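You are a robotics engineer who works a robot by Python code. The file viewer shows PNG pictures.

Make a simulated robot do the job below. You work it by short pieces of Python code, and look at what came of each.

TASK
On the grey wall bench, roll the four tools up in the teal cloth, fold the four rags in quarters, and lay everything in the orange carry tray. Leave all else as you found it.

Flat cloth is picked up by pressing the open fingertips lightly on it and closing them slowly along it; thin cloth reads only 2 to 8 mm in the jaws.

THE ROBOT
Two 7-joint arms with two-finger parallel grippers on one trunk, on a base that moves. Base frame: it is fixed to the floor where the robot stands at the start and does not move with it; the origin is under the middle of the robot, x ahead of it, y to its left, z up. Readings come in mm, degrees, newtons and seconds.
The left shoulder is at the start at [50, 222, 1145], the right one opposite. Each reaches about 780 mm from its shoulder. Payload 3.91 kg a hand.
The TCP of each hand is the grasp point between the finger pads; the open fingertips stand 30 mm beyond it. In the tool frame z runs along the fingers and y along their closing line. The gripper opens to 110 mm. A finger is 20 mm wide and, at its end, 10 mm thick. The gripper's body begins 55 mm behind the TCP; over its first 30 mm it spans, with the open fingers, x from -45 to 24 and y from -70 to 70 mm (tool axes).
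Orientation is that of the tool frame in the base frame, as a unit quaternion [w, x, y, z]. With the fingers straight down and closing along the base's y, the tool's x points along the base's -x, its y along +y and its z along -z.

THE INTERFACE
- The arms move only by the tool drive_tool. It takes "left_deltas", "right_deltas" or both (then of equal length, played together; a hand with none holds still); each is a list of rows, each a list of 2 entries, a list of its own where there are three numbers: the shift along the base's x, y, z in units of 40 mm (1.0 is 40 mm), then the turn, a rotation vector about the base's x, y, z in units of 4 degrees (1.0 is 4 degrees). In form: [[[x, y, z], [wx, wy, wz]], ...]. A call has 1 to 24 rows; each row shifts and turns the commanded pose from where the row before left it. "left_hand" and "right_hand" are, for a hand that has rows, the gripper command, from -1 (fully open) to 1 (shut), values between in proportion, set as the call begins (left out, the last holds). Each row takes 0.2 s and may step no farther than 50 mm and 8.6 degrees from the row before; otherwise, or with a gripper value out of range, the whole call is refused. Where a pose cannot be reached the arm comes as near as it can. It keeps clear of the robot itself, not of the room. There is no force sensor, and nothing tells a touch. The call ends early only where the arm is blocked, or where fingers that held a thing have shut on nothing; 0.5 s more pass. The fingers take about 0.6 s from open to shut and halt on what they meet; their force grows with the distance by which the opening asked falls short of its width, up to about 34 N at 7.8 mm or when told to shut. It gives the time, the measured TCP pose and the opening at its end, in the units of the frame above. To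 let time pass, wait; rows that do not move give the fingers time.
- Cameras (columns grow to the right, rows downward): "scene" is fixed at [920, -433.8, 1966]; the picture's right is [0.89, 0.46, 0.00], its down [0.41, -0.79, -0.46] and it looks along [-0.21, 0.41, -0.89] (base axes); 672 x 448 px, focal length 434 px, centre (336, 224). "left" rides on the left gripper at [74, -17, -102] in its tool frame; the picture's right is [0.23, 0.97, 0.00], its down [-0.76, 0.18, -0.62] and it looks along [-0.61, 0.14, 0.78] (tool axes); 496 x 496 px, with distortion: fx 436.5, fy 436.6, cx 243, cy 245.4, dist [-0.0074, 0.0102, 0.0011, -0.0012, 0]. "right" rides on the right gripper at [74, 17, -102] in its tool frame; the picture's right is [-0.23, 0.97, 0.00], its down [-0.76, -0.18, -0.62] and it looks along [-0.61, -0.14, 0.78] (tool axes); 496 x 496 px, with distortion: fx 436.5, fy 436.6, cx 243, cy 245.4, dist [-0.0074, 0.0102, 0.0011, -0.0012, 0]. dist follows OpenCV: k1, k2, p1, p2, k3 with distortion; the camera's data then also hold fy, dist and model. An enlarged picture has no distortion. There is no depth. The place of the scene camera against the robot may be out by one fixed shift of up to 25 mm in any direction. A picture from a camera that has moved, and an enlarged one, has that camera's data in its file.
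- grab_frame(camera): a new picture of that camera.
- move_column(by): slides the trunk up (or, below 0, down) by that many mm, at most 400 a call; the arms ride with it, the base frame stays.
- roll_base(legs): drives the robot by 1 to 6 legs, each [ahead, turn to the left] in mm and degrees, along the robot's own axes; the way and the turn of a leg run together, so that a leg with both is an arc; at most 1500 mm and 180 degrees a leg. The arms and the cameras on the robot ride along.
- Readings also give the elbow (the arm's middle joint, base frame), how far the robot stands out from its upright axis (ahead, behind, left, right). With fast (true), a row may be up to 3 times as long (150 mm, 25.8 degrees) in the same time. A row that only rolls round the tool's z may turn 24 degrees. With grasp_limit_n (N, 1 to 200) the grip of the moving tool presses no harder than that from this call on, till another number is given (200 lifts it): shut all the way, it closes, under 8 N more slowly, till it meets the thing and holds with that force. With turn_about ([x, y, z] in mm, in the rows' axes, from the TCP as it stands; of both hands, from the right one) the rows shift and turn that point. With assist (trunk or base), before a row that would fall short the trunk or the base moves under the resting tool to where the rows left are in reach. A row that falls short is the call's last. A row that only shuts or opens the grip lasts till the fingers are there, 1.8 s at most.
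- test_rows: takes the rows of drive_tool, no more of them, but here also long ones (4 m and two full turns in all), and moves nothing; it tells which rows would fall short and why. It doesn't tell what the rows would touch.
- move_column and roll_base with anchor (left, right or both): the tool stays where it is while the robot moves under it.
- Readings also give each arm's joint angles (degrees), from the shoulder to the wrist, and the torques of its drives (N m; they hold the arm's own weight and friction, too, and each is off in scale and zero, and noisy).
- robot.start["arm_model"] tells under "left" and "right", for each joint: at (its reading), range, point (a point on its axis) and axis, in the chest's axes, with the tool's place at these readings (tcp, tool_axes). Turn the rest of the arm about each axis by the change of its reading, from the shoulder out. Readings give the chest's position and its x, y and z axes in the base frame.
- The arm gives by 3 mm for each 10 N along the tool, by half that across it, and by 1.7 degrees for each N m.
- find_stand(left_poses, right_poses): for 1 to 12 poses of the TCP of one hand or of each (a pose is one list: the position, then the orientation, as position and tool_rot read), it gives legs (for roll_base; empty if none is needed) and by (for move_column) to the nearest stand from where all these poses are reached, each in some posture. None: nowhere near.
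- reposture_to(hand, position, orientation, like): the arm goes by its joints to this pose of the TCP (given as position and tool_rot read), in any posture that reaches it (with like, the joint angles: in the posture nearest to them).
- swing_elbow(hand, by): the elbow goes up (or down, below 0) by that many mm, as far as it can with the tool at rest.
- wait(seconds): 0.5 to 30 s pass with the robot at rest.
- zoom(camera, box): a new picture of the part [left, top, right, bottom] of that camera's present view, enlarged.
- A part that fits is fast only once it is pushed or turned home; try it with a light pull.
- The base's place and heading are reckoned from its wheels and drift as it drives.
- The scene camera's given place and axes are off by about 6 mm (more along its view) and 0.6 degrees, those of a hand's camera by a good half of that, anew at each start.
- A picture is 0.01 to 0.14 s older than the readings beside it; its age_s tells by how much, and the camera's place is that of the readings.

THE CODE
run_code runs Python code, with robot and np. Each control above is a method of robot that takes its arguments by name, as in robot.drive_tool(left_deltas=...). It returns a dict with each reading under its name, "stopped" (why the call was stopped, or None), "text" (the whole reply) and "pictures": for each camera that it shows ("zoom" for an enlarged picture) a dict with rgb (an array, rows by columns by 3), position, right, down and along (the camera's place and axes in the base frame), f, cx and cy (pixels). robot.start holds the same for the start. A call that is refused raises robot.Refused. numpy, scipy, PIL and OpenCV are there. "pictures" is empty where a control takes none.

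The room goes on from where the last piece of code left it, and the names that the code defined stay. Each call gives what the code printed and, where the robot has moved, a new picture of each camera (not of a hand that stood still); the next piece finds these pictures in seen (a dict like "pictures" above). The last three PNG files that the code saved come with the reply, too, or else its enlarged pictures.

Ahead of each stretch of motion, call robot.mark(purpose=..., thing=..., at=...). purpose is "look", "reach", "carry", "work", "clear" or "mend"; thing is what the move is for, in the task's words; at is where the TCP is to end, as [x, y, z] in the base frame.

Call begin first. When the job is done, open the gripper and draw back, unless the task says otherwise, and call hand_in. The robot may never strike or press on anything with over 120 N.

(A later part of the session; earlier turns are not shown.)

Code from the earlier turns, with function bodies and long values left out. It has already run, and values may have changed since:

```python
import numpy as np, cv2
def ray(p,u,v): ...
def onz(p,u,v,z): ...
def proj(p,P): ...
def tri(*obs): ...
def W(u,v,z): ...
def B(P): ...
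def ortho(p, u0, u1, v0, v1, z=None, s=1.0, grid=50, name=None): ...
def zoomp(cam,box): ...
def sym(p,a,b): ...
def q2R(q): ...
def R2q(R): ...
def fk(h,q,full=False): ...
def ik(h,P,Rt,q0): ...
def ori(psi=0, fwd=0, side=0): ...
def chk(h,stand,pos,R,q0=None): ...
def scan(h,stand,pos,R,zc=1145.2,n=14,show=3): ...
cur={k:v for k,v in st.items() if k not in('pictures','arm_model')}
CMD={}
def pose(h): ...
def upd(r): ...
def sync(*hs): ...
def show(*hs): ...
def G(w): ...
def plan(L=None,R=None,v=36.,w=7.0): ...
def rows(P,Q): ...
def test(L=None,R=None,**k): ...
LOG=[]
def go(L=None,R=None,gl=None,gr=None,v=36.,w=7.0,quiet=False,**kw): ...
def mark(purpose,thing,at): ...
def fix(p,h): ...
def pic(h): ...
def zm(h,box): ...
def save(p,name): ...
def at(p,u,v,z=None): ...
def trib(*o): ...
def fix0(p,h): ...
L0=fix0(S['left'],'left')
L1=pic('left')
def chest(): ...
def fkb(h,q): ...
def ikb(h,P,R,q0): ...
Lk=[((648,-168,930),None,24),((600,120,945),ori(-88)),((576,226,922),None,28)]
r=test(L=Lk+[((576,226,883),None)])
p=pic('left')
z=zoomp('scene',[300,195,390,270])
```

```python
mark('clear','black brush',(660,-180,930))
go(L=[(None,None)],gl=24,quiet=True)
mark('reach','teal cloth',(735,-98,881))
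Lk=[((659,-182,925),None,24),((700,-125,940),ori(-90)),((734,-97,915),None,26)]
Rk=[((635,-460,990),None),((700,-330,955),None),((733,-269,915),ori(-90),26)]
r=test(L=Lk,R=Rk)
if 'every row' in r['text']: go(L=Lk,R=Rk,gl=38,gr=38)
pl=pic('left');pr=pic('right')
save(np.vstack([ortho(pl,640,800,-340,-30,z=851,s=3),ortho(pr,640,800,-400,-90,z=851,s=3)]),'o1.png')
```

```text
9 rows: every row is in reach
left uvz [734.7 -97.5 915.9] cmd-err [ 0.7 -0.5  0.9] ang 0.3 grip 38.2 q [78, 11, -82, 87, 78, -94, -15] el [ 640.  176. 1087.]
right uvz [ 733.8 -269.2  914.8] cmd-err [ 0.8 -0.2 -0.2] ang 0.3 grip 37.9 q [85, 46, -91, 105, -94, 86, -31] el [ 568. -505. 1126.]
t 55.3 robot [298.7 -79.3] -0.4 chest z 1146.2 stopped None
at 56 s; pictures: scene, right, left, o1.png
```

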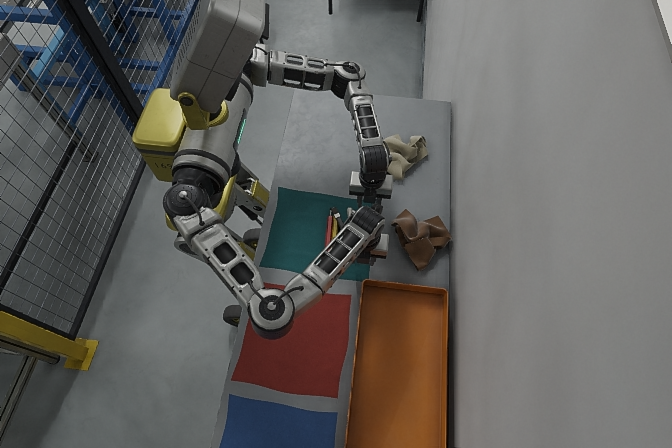

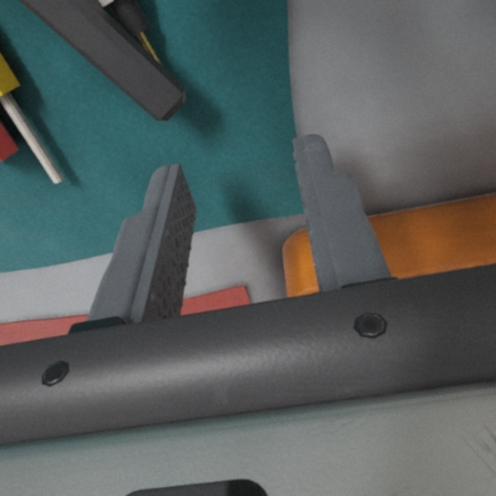

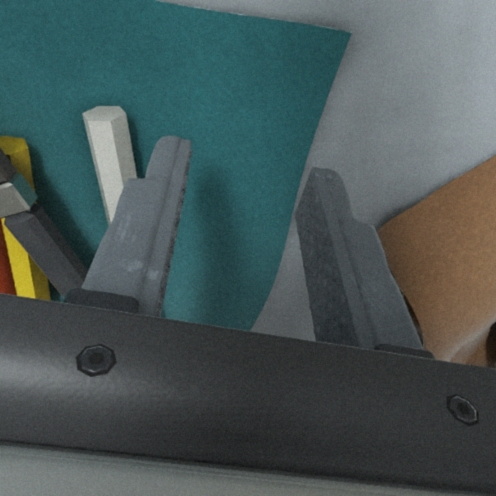

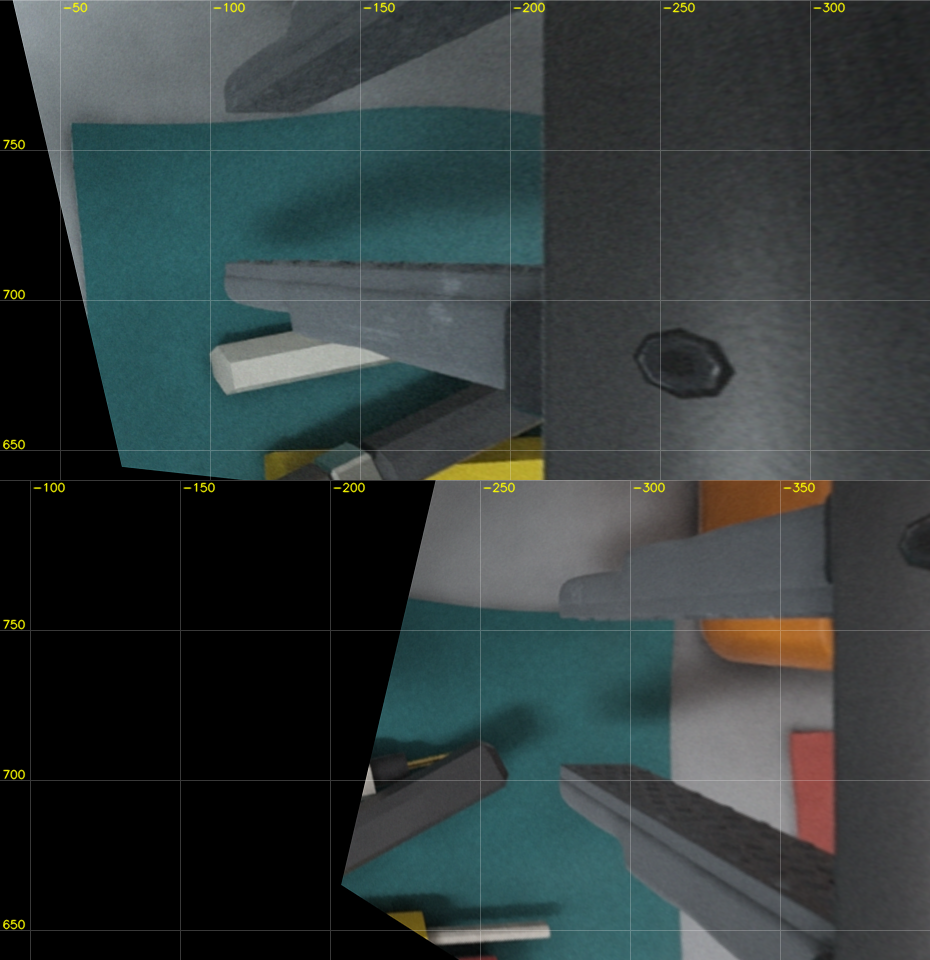

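```python
z=zoomp('scene',[300,195,390,270]);save(z,'z1.png')
save(np.vstack([ortho(pl,600,780,-300,-40,z=860,s=3),ortho(pr,600,780,-400,-140,z=860,s=3)]),'o1.png')
save(np.hstack([zm('left',[0,60,250,310])['rgb'],zm('right',[0,0,250,250])['rgb']]),'z2.png')
print(LOG[-2][:200])
```

```text
time: 51.9
left_position: [682.0, 52.7, 900.6]
left_tool_rot: [0.001, 0.561, 0.828, -0.002]
left_grip_width: 24.2
left_joint angles: [75.7, -3.0, -85.6, 87.4, 75.5, -94.2, 1.2]
left_joint torques: [10
at 57 s; pictures: z1.png, o1.png, z2.png
```

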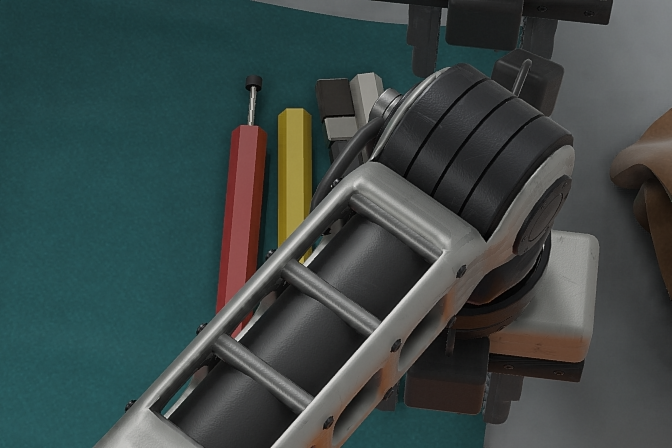

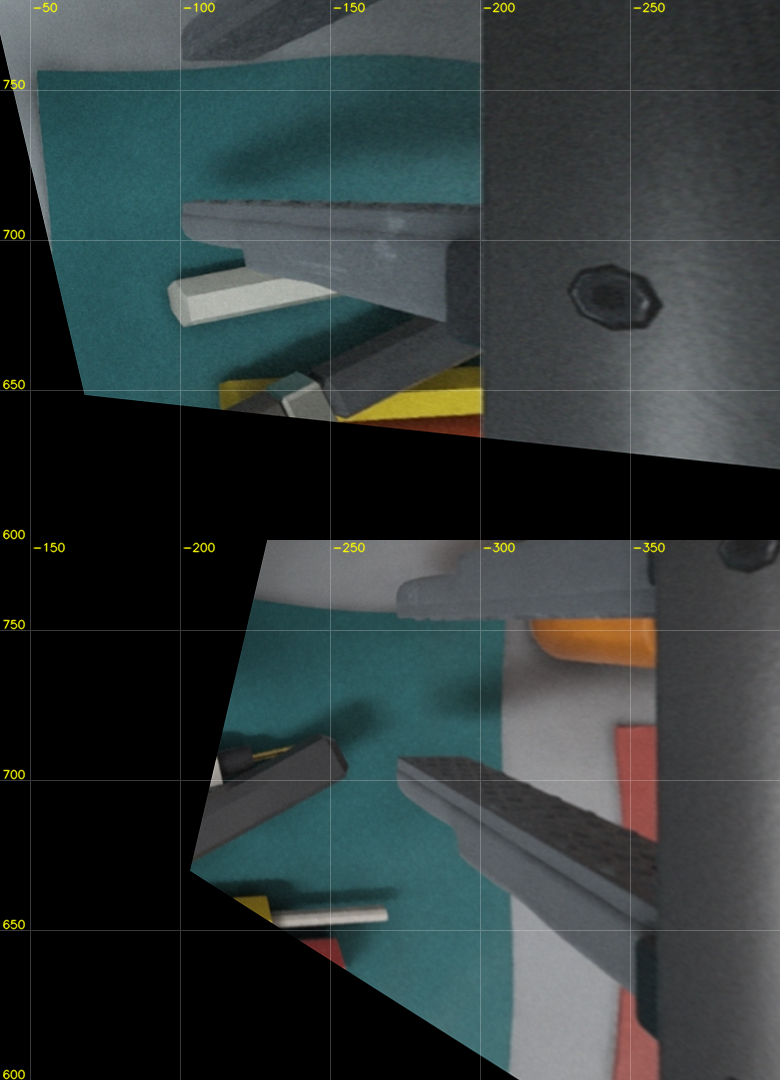

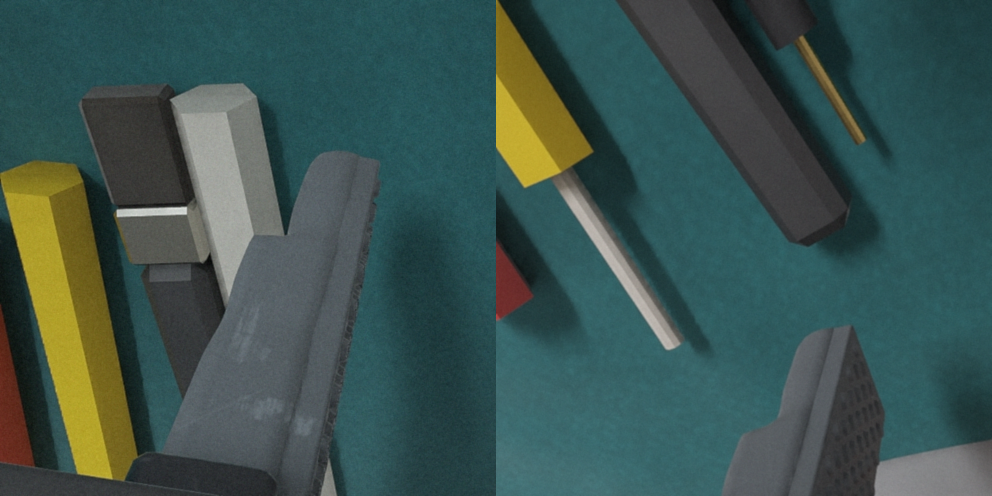

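```python
pl=pic('left');pr=pic('right')
save(np.vstack([ortho(pl,600,780,-300,-40,z=858,s=3),ortho(pr,600,780,-400,-140,z=858,s=3)]),'o1.png')
save(np.hstack([pl['rgb'],pr['rgb']]),'z2.png')
```

```text
at 57 s; pictures: o1.png, z2.png
```

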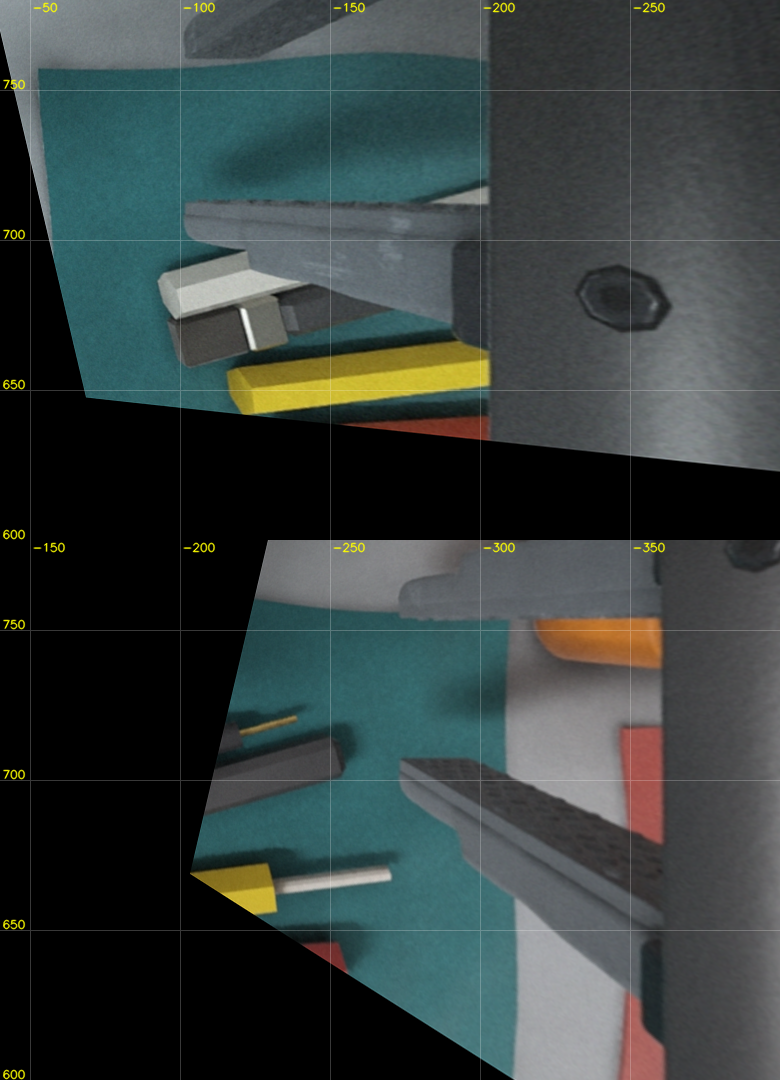

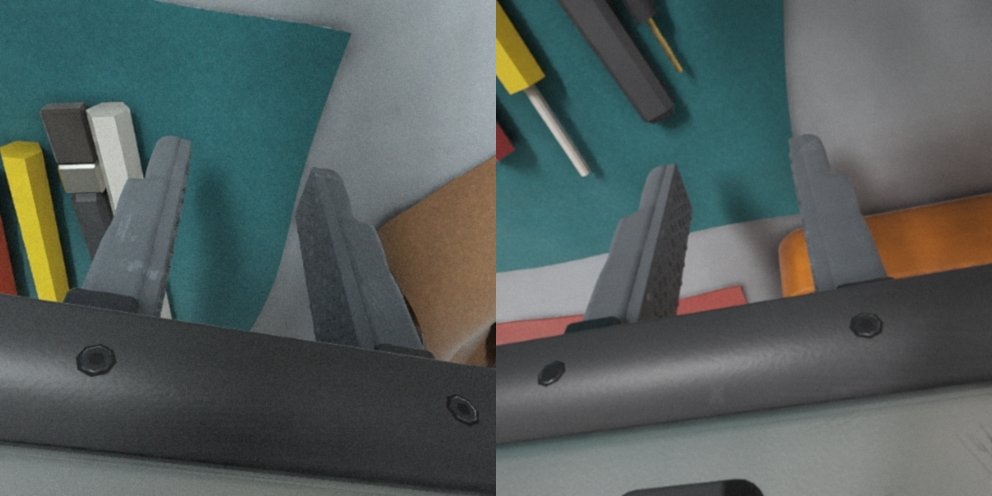

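```python
def zerr(): return {h:round(pose(h)[0][2]-CMD[h][0][2],1) for h in('left','right')}
def fz(h):
    # vertical force estimate from torques needs a reference; return torques and the z row of the Jacobian
    P,R,pts,axs=fk(h,cur[h+'_joint angles'],True)
    return np.array(cur[h+'_joint torques']),np.cross(axs,(P+R[:,2]*30)-pts)/1000
mark('reach','teal cloth',(736,-97,880))
go(L=[((736,-97,895),None,14),((736,-97,884),None,7)],R=[((731.5,-275,895),None,14),((731.5,-275,884),None,7)])
ref={h:fz(h)[0] for h in('left','right')}
for z in (882,880.5):
    go(L=[((736,-97,z),None)],R=[((731.5,-275,z),None)],quiet=True)
    print(z,zerr(),{h:(fz(h)[0]-ref[h]).round(2).tolist() for h in ref})
print(fz('left')[1][:,2].round(2),fz('right')[1][:,2].round(2))
```

```text
left uvz [736.4 -97.  885.1] cmd-err [ 0.4 -0.   1.1] ang 0.3 grip 38.2 q [75, 11, -84, 85, 75, -92, -16] el [ 636.  175. 1072.]
right uvz [ 731.8 -275.8  883.4] cmd-err [ 0.3 -0.8 -0.6] ang 0.3 grip 37.9 q [82, 47, -93, 104, -98, 83, -32] el [ 563. -507. 1113.]
t 58.2 robot [298.7 -79.3] -0.4 chest z 1146.2 stopped None
882 {'left': np.float64(0.9), 'right': np.float64(-0.4)} {'left': [-0.03, -0.83, -0.02, -0.14, -0.01, -0.02, -0.11], 'right': [-0.63, -0.54, 0.01, -0.41, -0.06, -0.06, 0.01]}
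880.5 {'left': np.float64(1.4), 'right': np.float64(0.7)} {'left': [-0.13, -0.57, -0.43, -0.15, 0.07, -0.04, 0.0], 'right': [-1.65, -0.32, -0.35, -0.28, 0.01, -0.04, 0.0]}
[ 0.39 -0.06  0.3   0.08  0.    0.    0.  ] [ 0.38 -0.    0.3   0.04  0.    0.    0.  ]
at 59 s; pictures: scene, right, left
```

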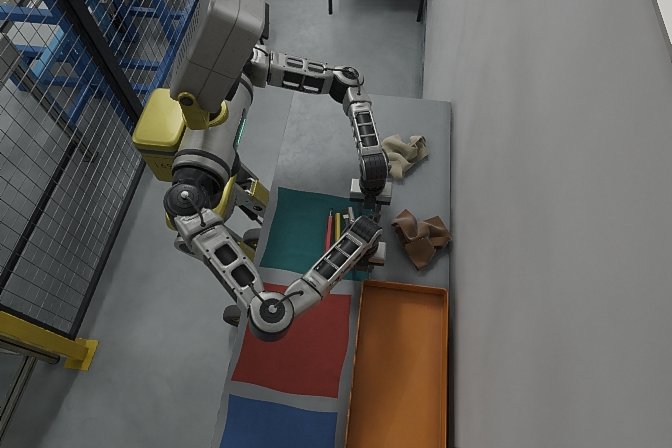

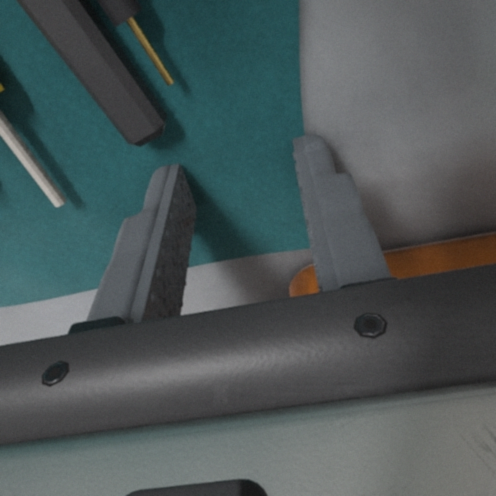

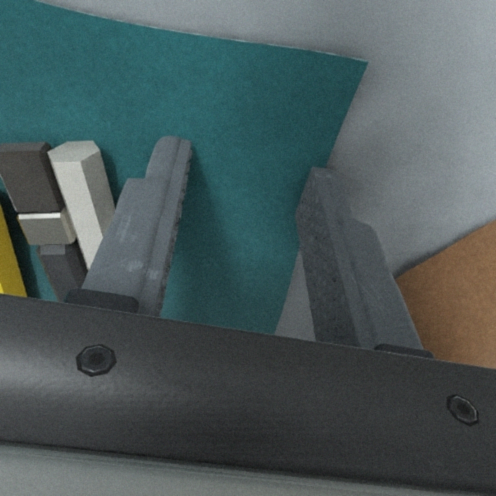

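```python
mark('work','teal cloth',(736,-97,879))
go(L=[((736,-97,879.2),None)],R=[((731.5,-275,880),None)],quiet=True);print(zerr())
t0=cur['time']
go(L=[(None,None)],R=[(None,None)],gl=0,gr=0,grasp_limit_n=7);print(cur['time']-t0)
```

```text
{'left': np.float64(2.5), 'right': np.float64(1.0)}
left uvz [735.6 -97.6 881.8] cmd-err [-0.4 -0.6  2.6] ang 0.5 grip 2.4 q [75, 10, -84, 85, 75, -91, -17] el [ 636.  174. 1069.]
right uvz [ 731.7 -275.2  881.7] cmd-err [ 0.2 -0.2  1.7] ang 0.1 grip 5.3 q [81, 47, -93, 104, -98, 82, -32] el [ 563. -507. 1112.]
t 62.3 robot [298.6 -79.3] -0.4 chest z 1146.2 stopped None
2.5999999999999943
at 62 s; pictures: scene, right, left
```

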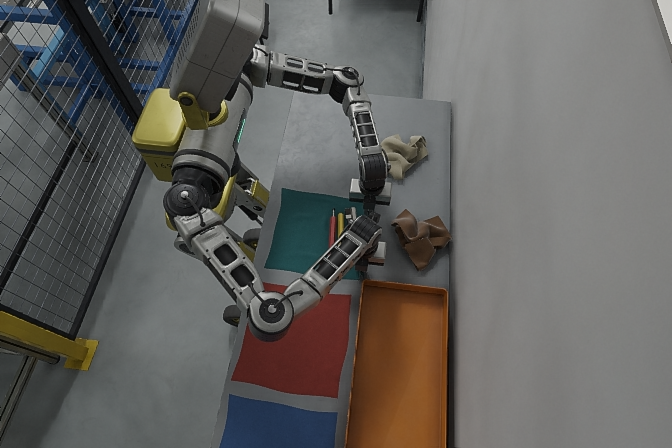

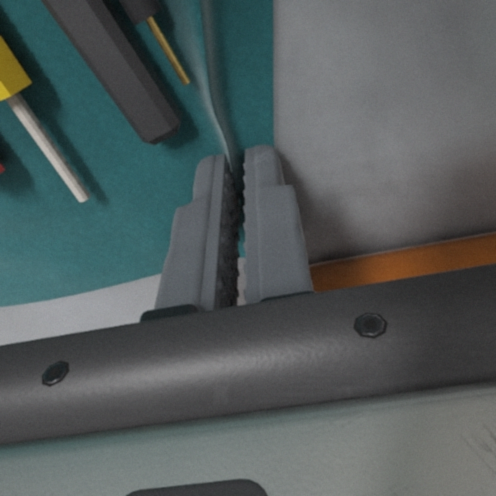

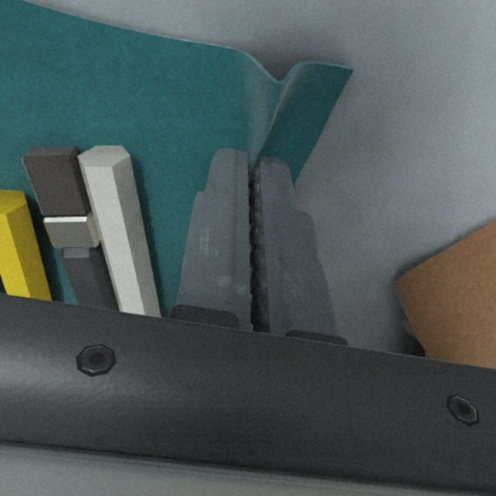

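```python
pl=pic('left');pr=pic('right')
save(np.vstack([ortho(pl,600,780,-300,-40,z=856,s=3),ortho(pr,600,780,-400,-140,z=856,s=3)]),'o1.png')
save(np.hstack([zm('left',[190,20,370,200])['rgb'],zm('right',[130,0,330,200])['rgb']]),'z2.png')
z=zoomp('scene',[250,180,400,280]);ortho(z,430,800,-340,-20,z=852,s=2.4,name='o2.png')
```

```text
at 62 s; pictures: o1.png, z2.png, o2.png
```

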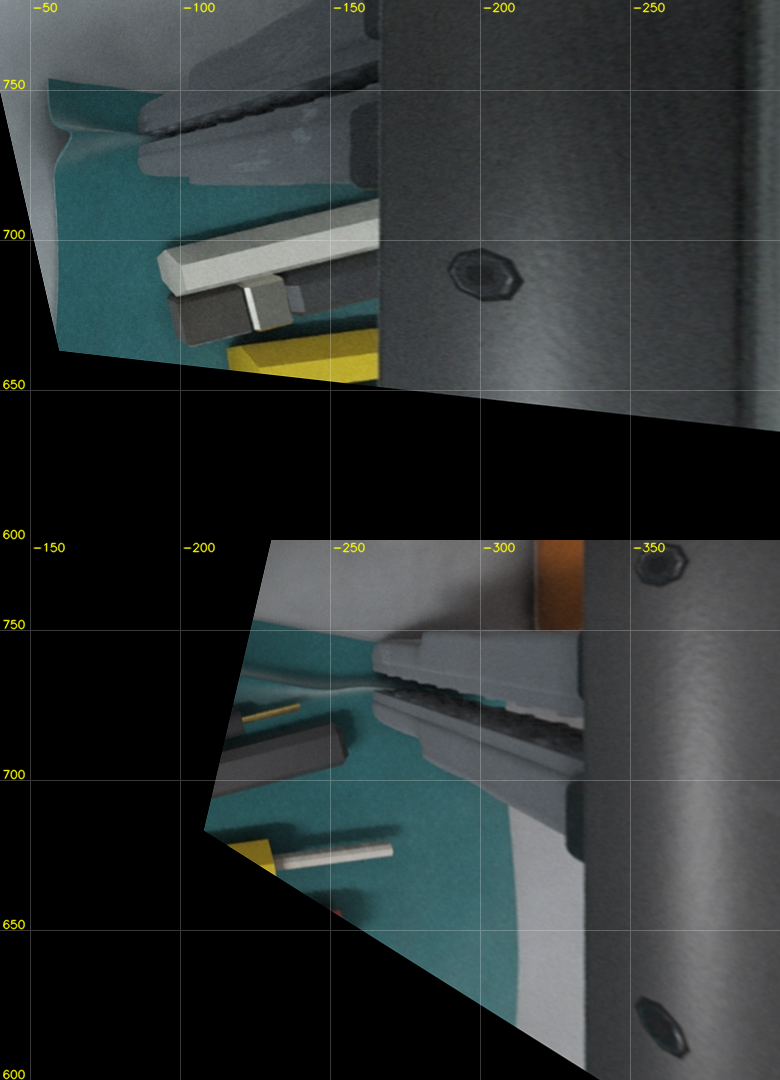

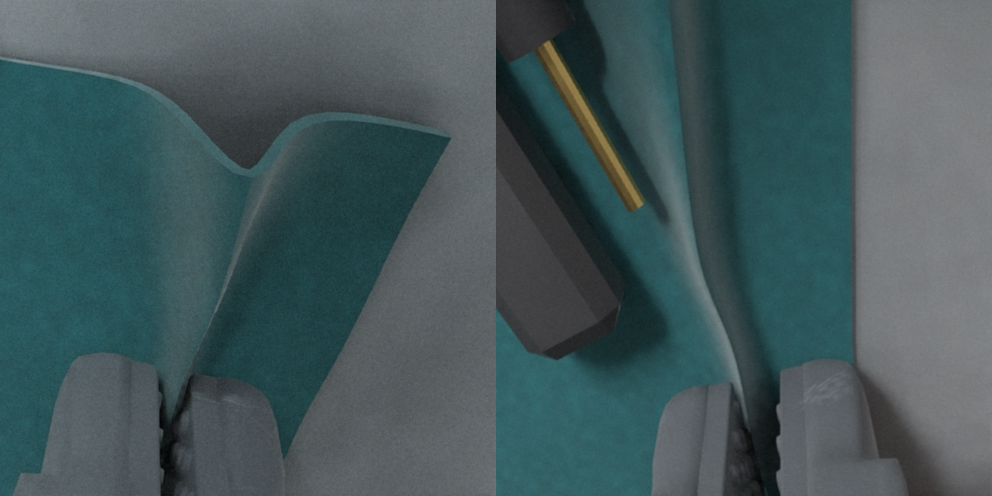

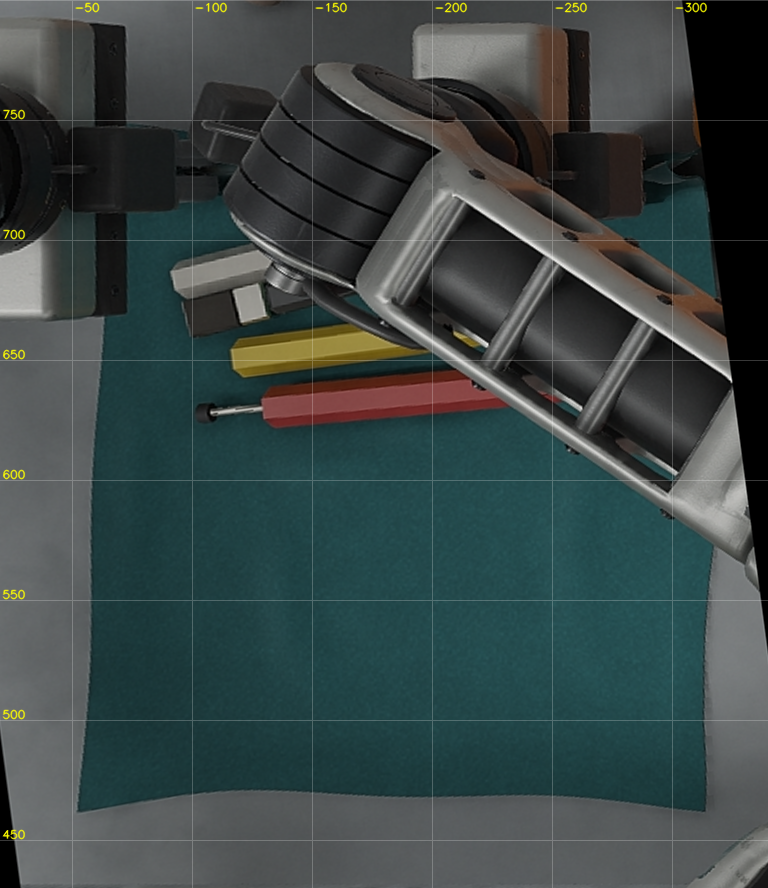

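```python
def T(u,v,z,R,sp=None):
    # key from a fingertip position
    P=np.array([u,v,z],float)-30*R[:,2]
    return (P,R) if sp is None else (P,R,sp)
def tip(h):
    P,R=pose(h);return (P+30*R[:,2]).round(1)
path=[(724,876,5),(697,890,17),(670,887,28),(654,879,35)]
Lk=[T(u+1,-97,z,ori(-90,f),10) for u,z,f in path]
Rk=[T(u-1,-275,z,ori(-90,f),10) for u,z,f in path]
mark('work','teal cloth',Lk[-1][0])
r=test(L=Lk,R=Rk)
if 'every row' in r['text']: go(L=Lk,R=Rk,gl=0,gr=0,grasp_limit_n=15,w=5)
z=zoomp('scene',[270,180,420,280]);save(z,'z1.png')
```

```text
12 rows: right hand would fall short: row 11, 12 (row 11: joint 4 at its end (1 is at the shoulder); short by 5.0 mm and 2.0 degrees; the last pose is in reach with the trunk moved by 50.0 mm; with assist the robot looks for a place from which the rows are in reach)
at 62 s; pictures: scene, z1.png
```

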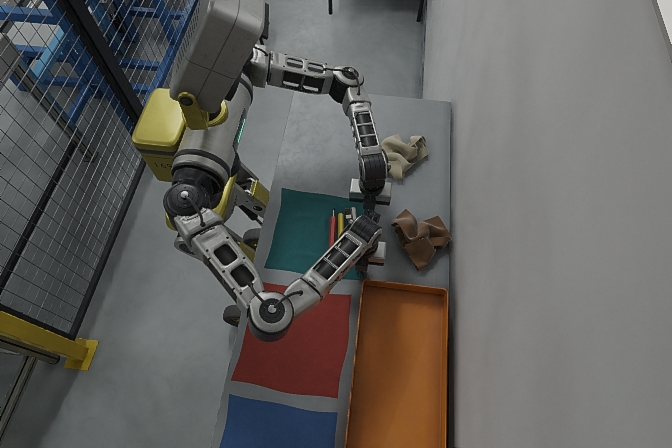

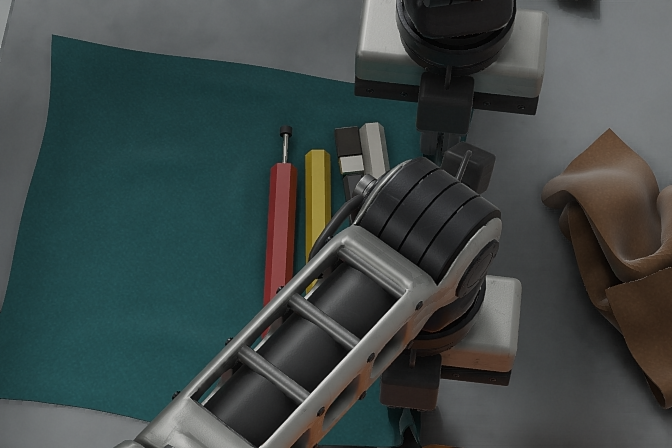

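```python
path=[(724,876,4),(697,890,11),(670,887,17),(654,879,20)]
Lk=[T(u+1,-97,z,ori(-90,f),10) for u,z,f in path]
Rk=[T(u-1,-275,z,ori(-90,f),10) for u,z,f in path]
mark('work','teal cloth',Lk[-1][0])
r=test(L=Lk,R=Rk)
if 'every row' in r['text']: go(L=Lk,R=Rk,gl=0,gr=0,grasp_limit_n=15,w=5)
z=zoomp('scene',[270,180,420,280]);save(z,'z1.png')
```

```text
12 rows: every row is in reach
left uvz [645.  -96.7 907.8] cmd-err [0.3 0.3 0.6] ang 0.2 grip 2.2 q [77, 13, -91, 118, 58, -97, 14] el [ 637.  186. 1080.]
right uvz [ 643.6 -275.1  906.5] cmd-err [ 0.9 -0.1 -0.7] ang 0.2 grip 2.4 q [81, 60, -96, 140, -123, 81, -8] el [ 509. -554. 1118.]
t 65.2 robot [298.7 -79.3] -0.4 chest z 1144.6 stopped None
at 65 s; pictures: scene, right, left, z1.png
```

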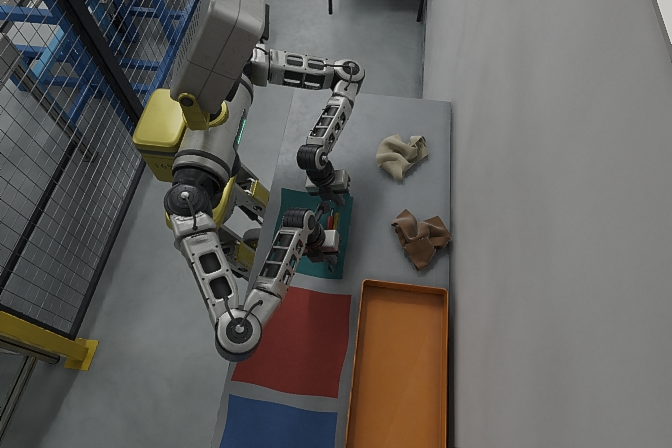

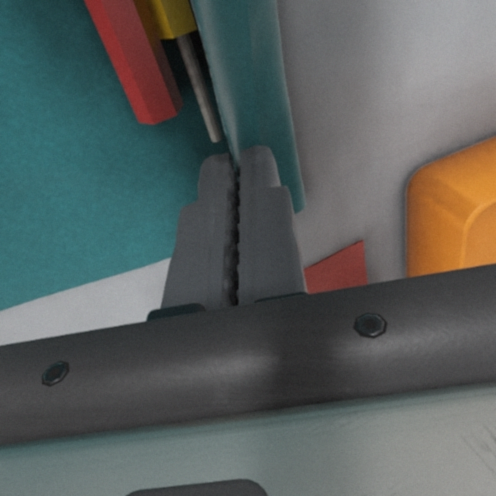

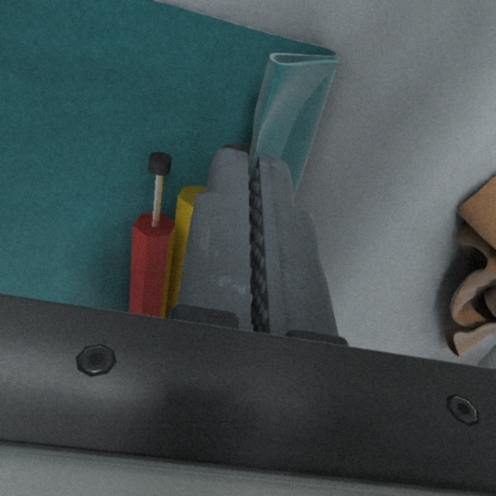

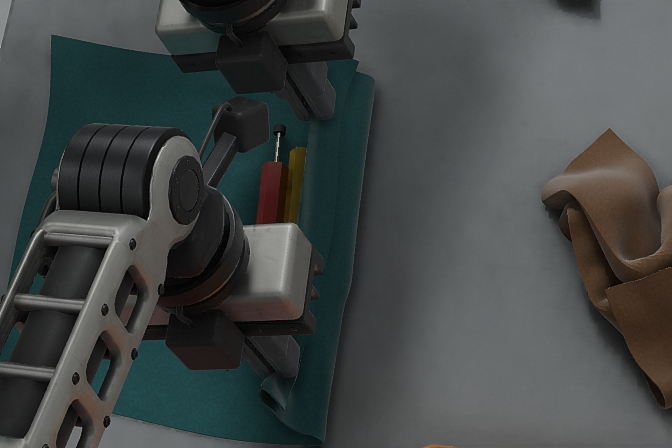

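```python
ortho(z,430,800,-340,-20,z=860,s=2.4,name='o2.png')
pl=pic('left');pr=pic('right')
save(np.vstack([ortho(pl,580,740,-300,-20,z=858,s=3),ortho(pr,580,740,-420,-140,z=858,s=3)]),'o1.png')
save(np.hstack([zm('left',[120,20,370,270])['rgb'],zm('right',[80,0,330,250])['rgb']]),'z2.png')
print(tip('left'),tip('right'))
```

```text
[655.2 -96.8 879.6] [ 653.8 -275.1  878.3]
at 65 s; pictures: o2.png, o1.png, z2.png
```

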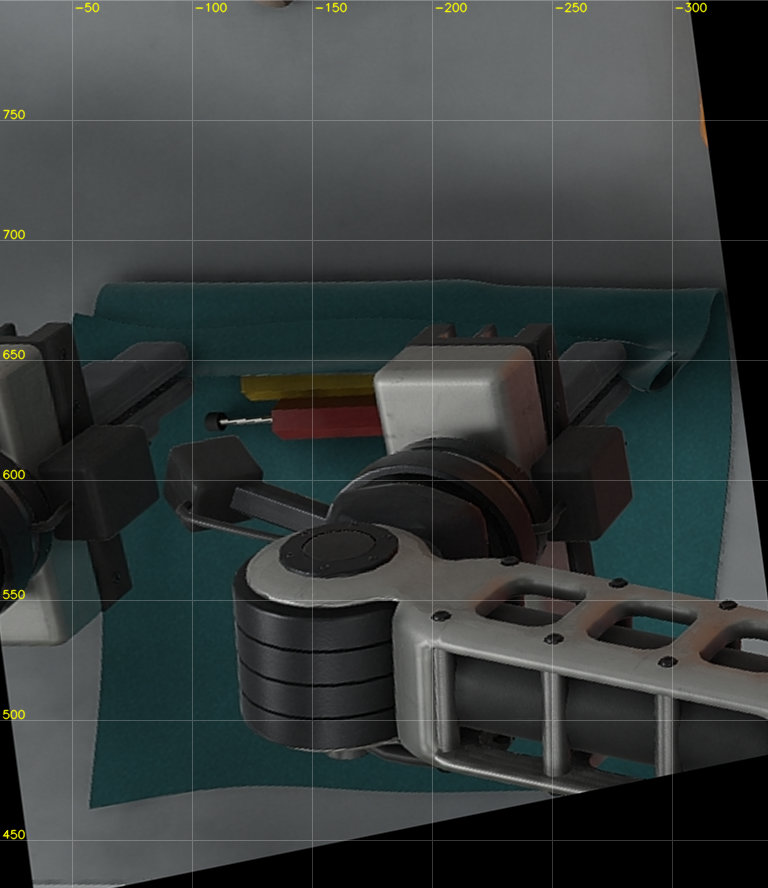

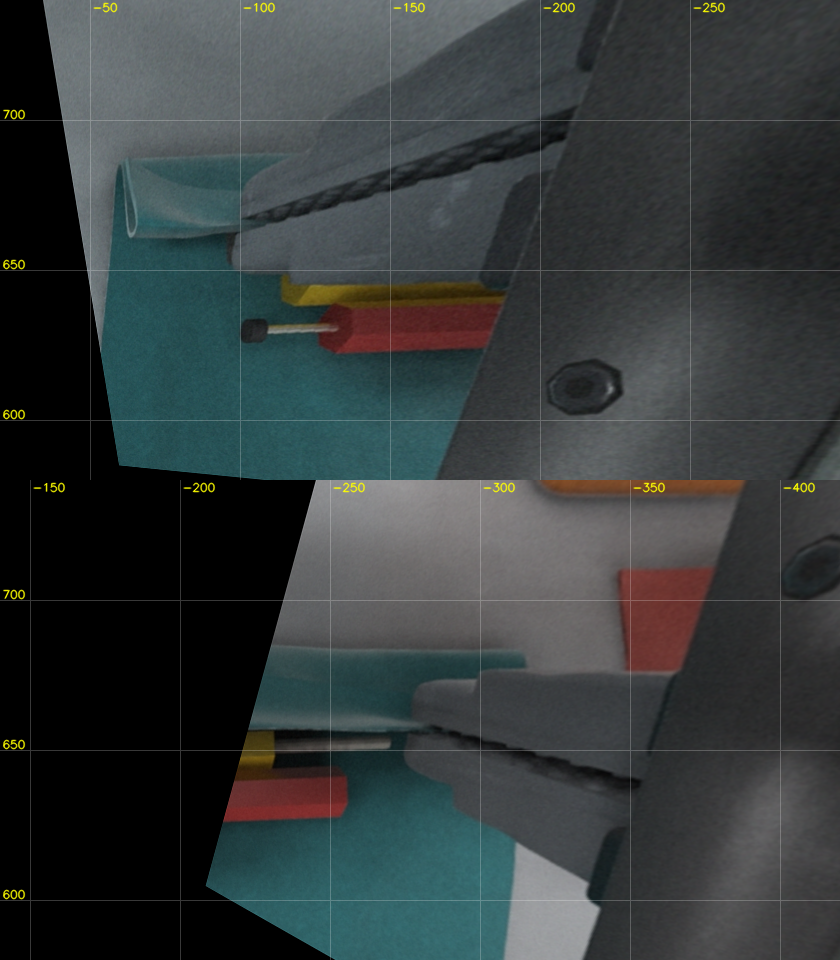

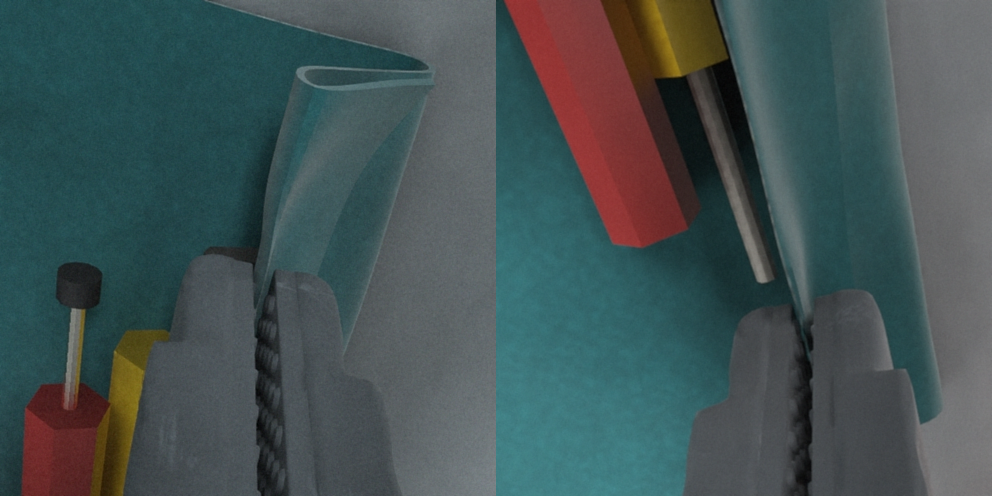

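```python
Lk=[T(641,-97,876,ori(-90,14),7)];Rk=[T(639,-275,877,ori(-90,14),7)]
mark('work','teal cloth',Lk[-1][0])
go(L=Lk,R=Rk,quiet=True)
mark('clear','teal cloth',(600,-97,945))
go(L=[T(641,-97,879,ori(-90,10))],R=[T(639,-275,880,ori(-90,10))],gl=40,gr=40,grasp_limit_n=200,quiet=True)
save(np.hstack([pic('left')['rgb'],pic('right')['rgb']]),'z2.png')
```

```text
at 68 s; pictures: scene, right, left, z2.png
```

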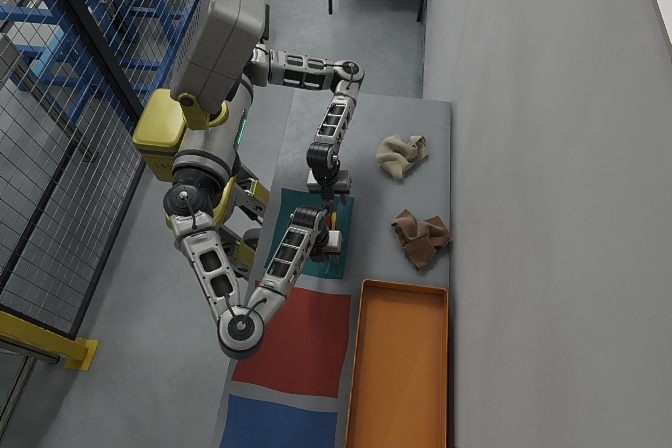

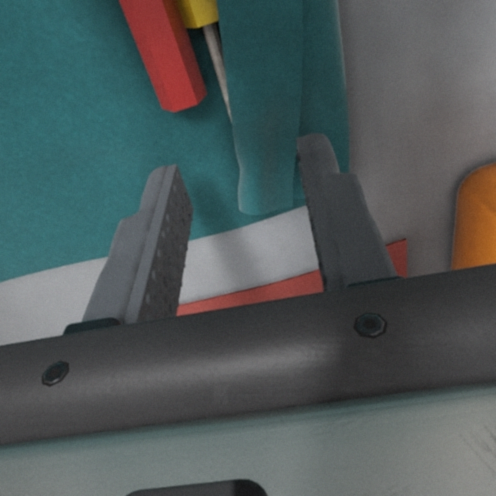

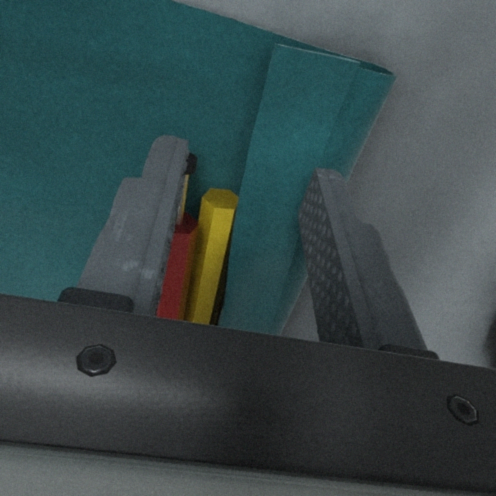

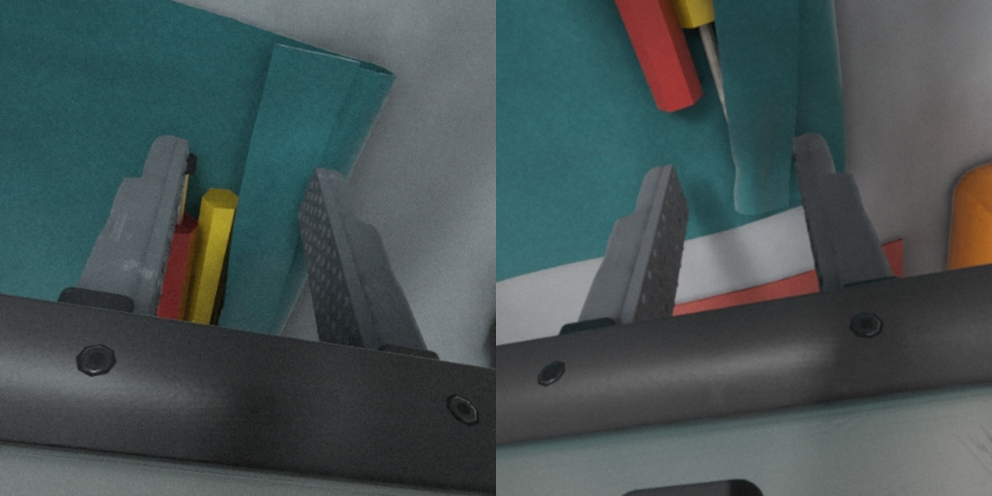

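```python
zl=zm('left',[240,20,410,190]);zr=zm('right',[200,90,370,260])
save(np.hstack([zl['rgb'],zr['rgb']]),'z2.png')
pl=pic('left');pr=pic('right')
save(np.vstack([ortho(pl,580,740,-300,-20,z=858,s=3),ortho(pr,580,740,-420,-140,z=858,s=3)]),'o1.png')
zs=zoomp('scene',[310,188,385,288]);save(zs,'z1.png')
print(tip('left'),tip('right'),cur['left_grip_width'],cur['right_grip_width'])
```

```text
[641.7 -96.4 879.3] [ 639.8 -275.5  879.5] 40.1 40.3
at 68 s; pictures: z2.png, o1.png, z1.png
```

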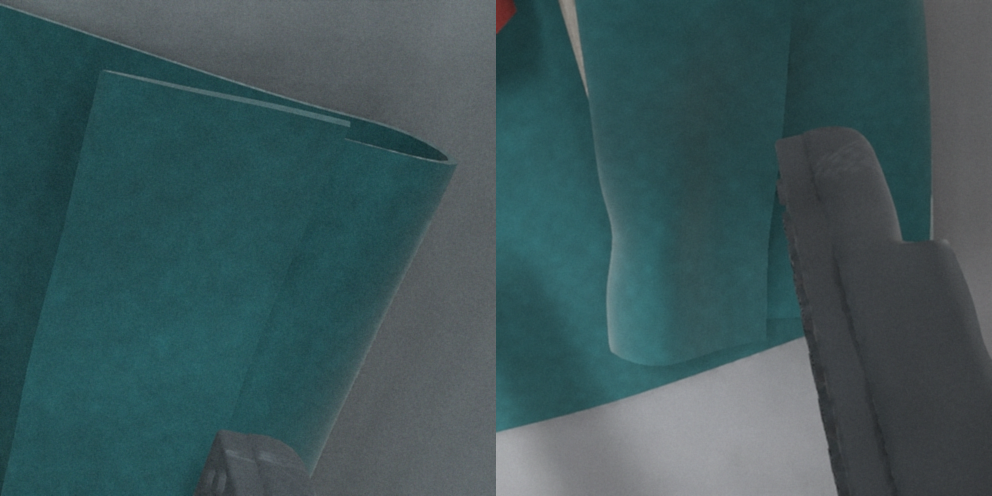

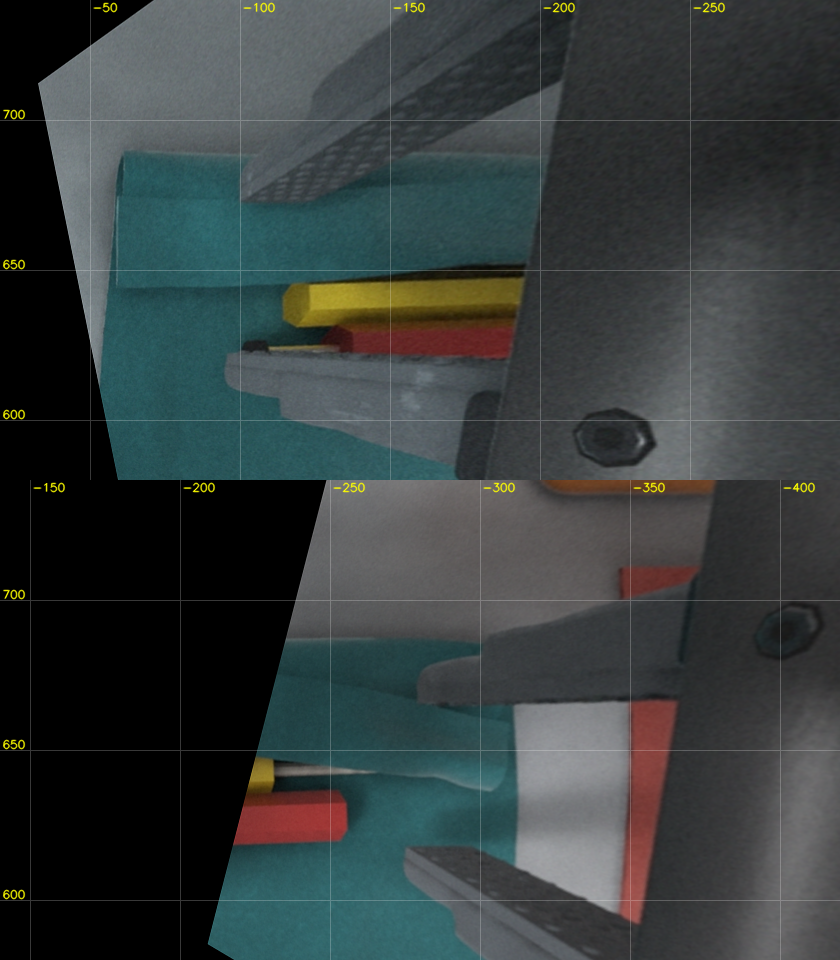

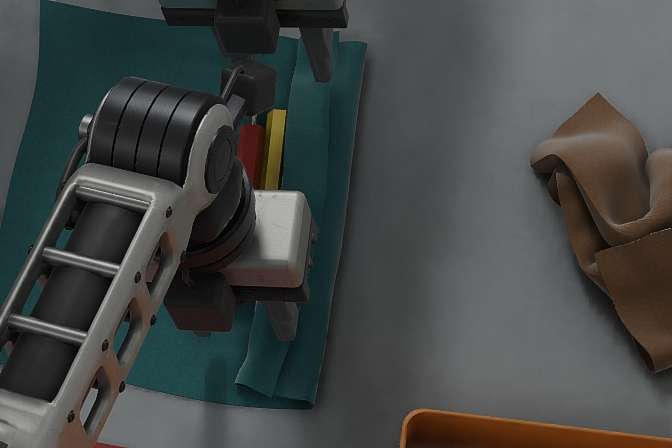

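```python
Rv=ori(-90,-4)
Lk=[T(659,-71,879,Rv,14),T(659,-71,858,Rv,9),T(625,-71,858,Rv,8)]
Rk=[T(653,-291,879,Rv,14),T(653,-291,858,Rv,9),T(620,-291,858,Rv,8)]
mark('mend','teal cloth',Lk[-1][0])
r=test(L=Lk,R=Rk)
if 'every row' in r['text']: go(L=Lk,R=Rk)
zs=zoomp('scene',[310,188,385,288]);save(zs,'z1.png')
```

```text
10 rows: every row is in reach
left uvz [627.9 -70.  887.9] cmd-err [ 0.8  1.  -0. ] ang 0.2 grip 40.1 q [72, 19, -84, 111, 78, -95, 1] el [ 624.  218. 1056.]
right uvz [ 622.3 -290.7  887.5] cmd-err [ 0.2  0.3 -0.4] ang 0.2 grip 40.3 q [82, 59, -96, 127, -97, 84, -21] el [ 516. -550. 1119.]
t 69.9 robot [298.7 -79.3] -0.4 chest z 1144.8 stopped None
at 70 s; pictures: scene, right, left, z1.png
```

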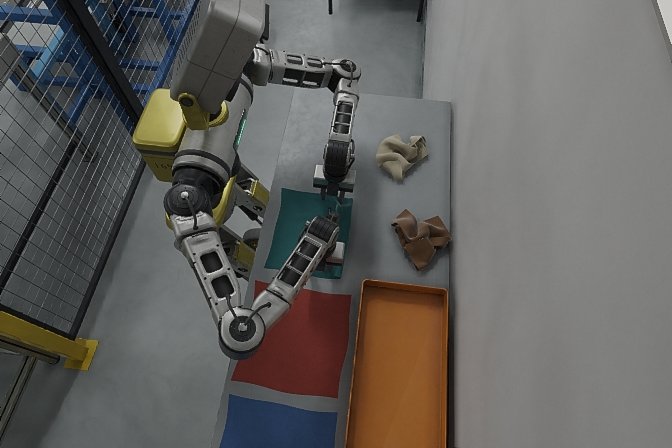

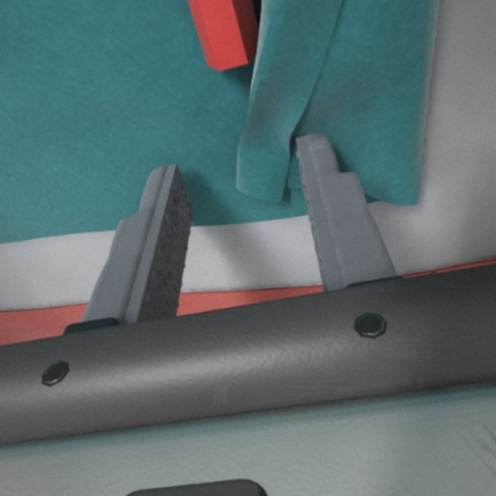

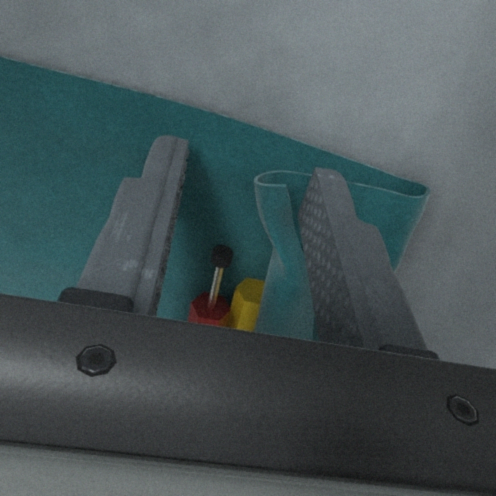

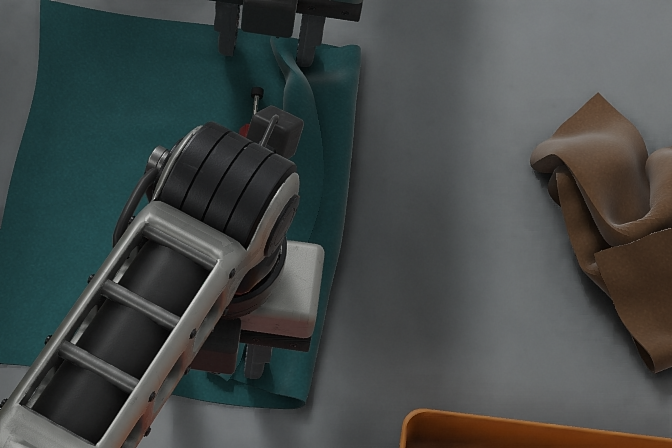

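```python
Lk=[T(583,-71,858,Rv,9),T(572,-71,868,Rv,10)]
Rk=[T(580,-291,858,Rv,9),T(572,-291,868,Rv,10)]
mark('mend','teal cloth',Lk[-1][0])
r=test(L=Lk,R=Rk)
if 'every row' in r['text']: go(L=Lk,R=Rk)
zs=zoomp('scene',[310,188,385,288]);save(zs,'z1.png')
```

```text
7 rows: every row is in reach
left uvz [574.8 -70.1 898.3] cmd-err [0.7 0.9 0.4] ang 0.2 grip 40.1 q [72, 18, -86, 121, 78, -96, 12] el [ 625.  214. 1056.]
right uvz [ 574.6 -291.   897.3] cmd-err [ 0.5  0.  -0.6] ang 0.2 grip 40.3 q [82, 64, -96, 138, -98, 85, -15] el [ 496. -561. 1121.]
t 71.7 robot [298.6 -79.3] -0.4 chest z 1145.1 stopped None
at 72 s; pictures: scene, right, left, z1.png
```

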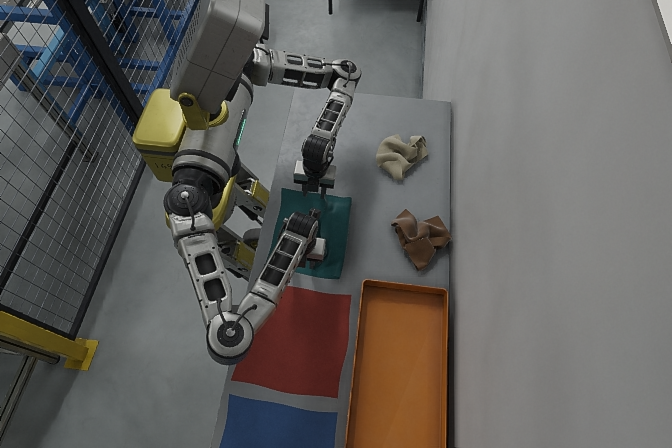

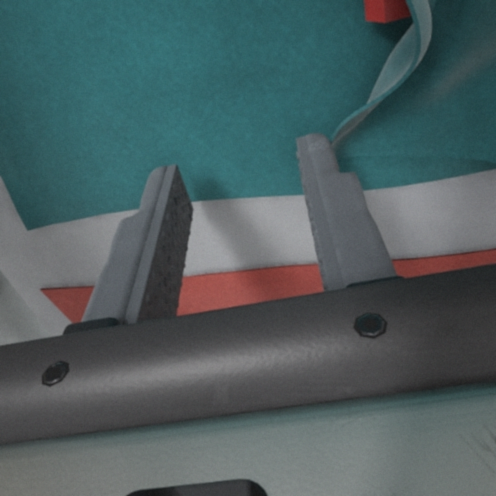

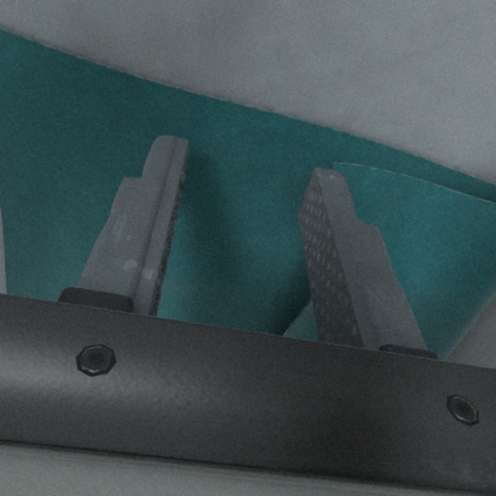

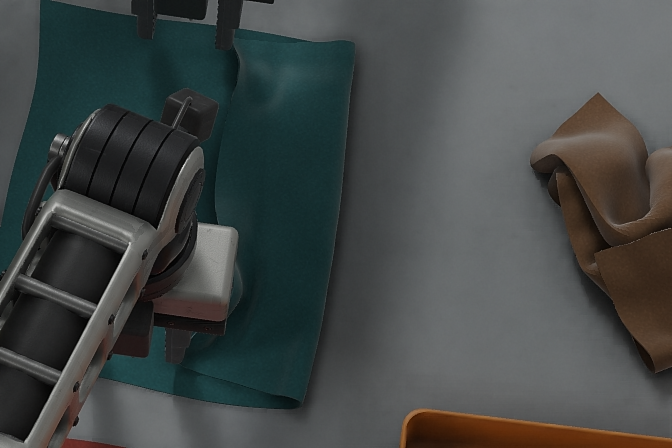

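```python
mark('reach','teal cloth',(478,-80,881))
save(zm('right',[280,0,496,216]),'z2.png')
go(L=[T(565,-75,890,ori(-80),20)],R=[T(567,-288,890,ori(-80),20)],quiet=True)
r=upd(robot.roll_base(legs=[[-125,0]]));sync();show()
zs=zoomp('scene',[250,175,400,285]);save(zs,'z1.png')
ortho(zs,430,740,-340,-20,z=856,s=2.6,name='o1.png')
```

```text
left uvz [441.2 -74.5 920.1] cmd-err [0. 0. 0.] ang 0.0 grip 40.1 q [74, 16, -84, 125, 78, -100, 27] el [ 506.  204. 1065.]
right uvz [ 442.1 -288.6  919.3] cmd-err [0. 0. 0.] ang 0.0 grip 40.3 q [84, 65, -94, 143, -99, 87, -22] el [ 364. -566. 1129.]
t 74.1 robot [174.8 -82.1] -0.2 chest z 1145.1 stopped None
at 74 s; pictures: scene, right, left, z2.png, z1.png, o1.png
```

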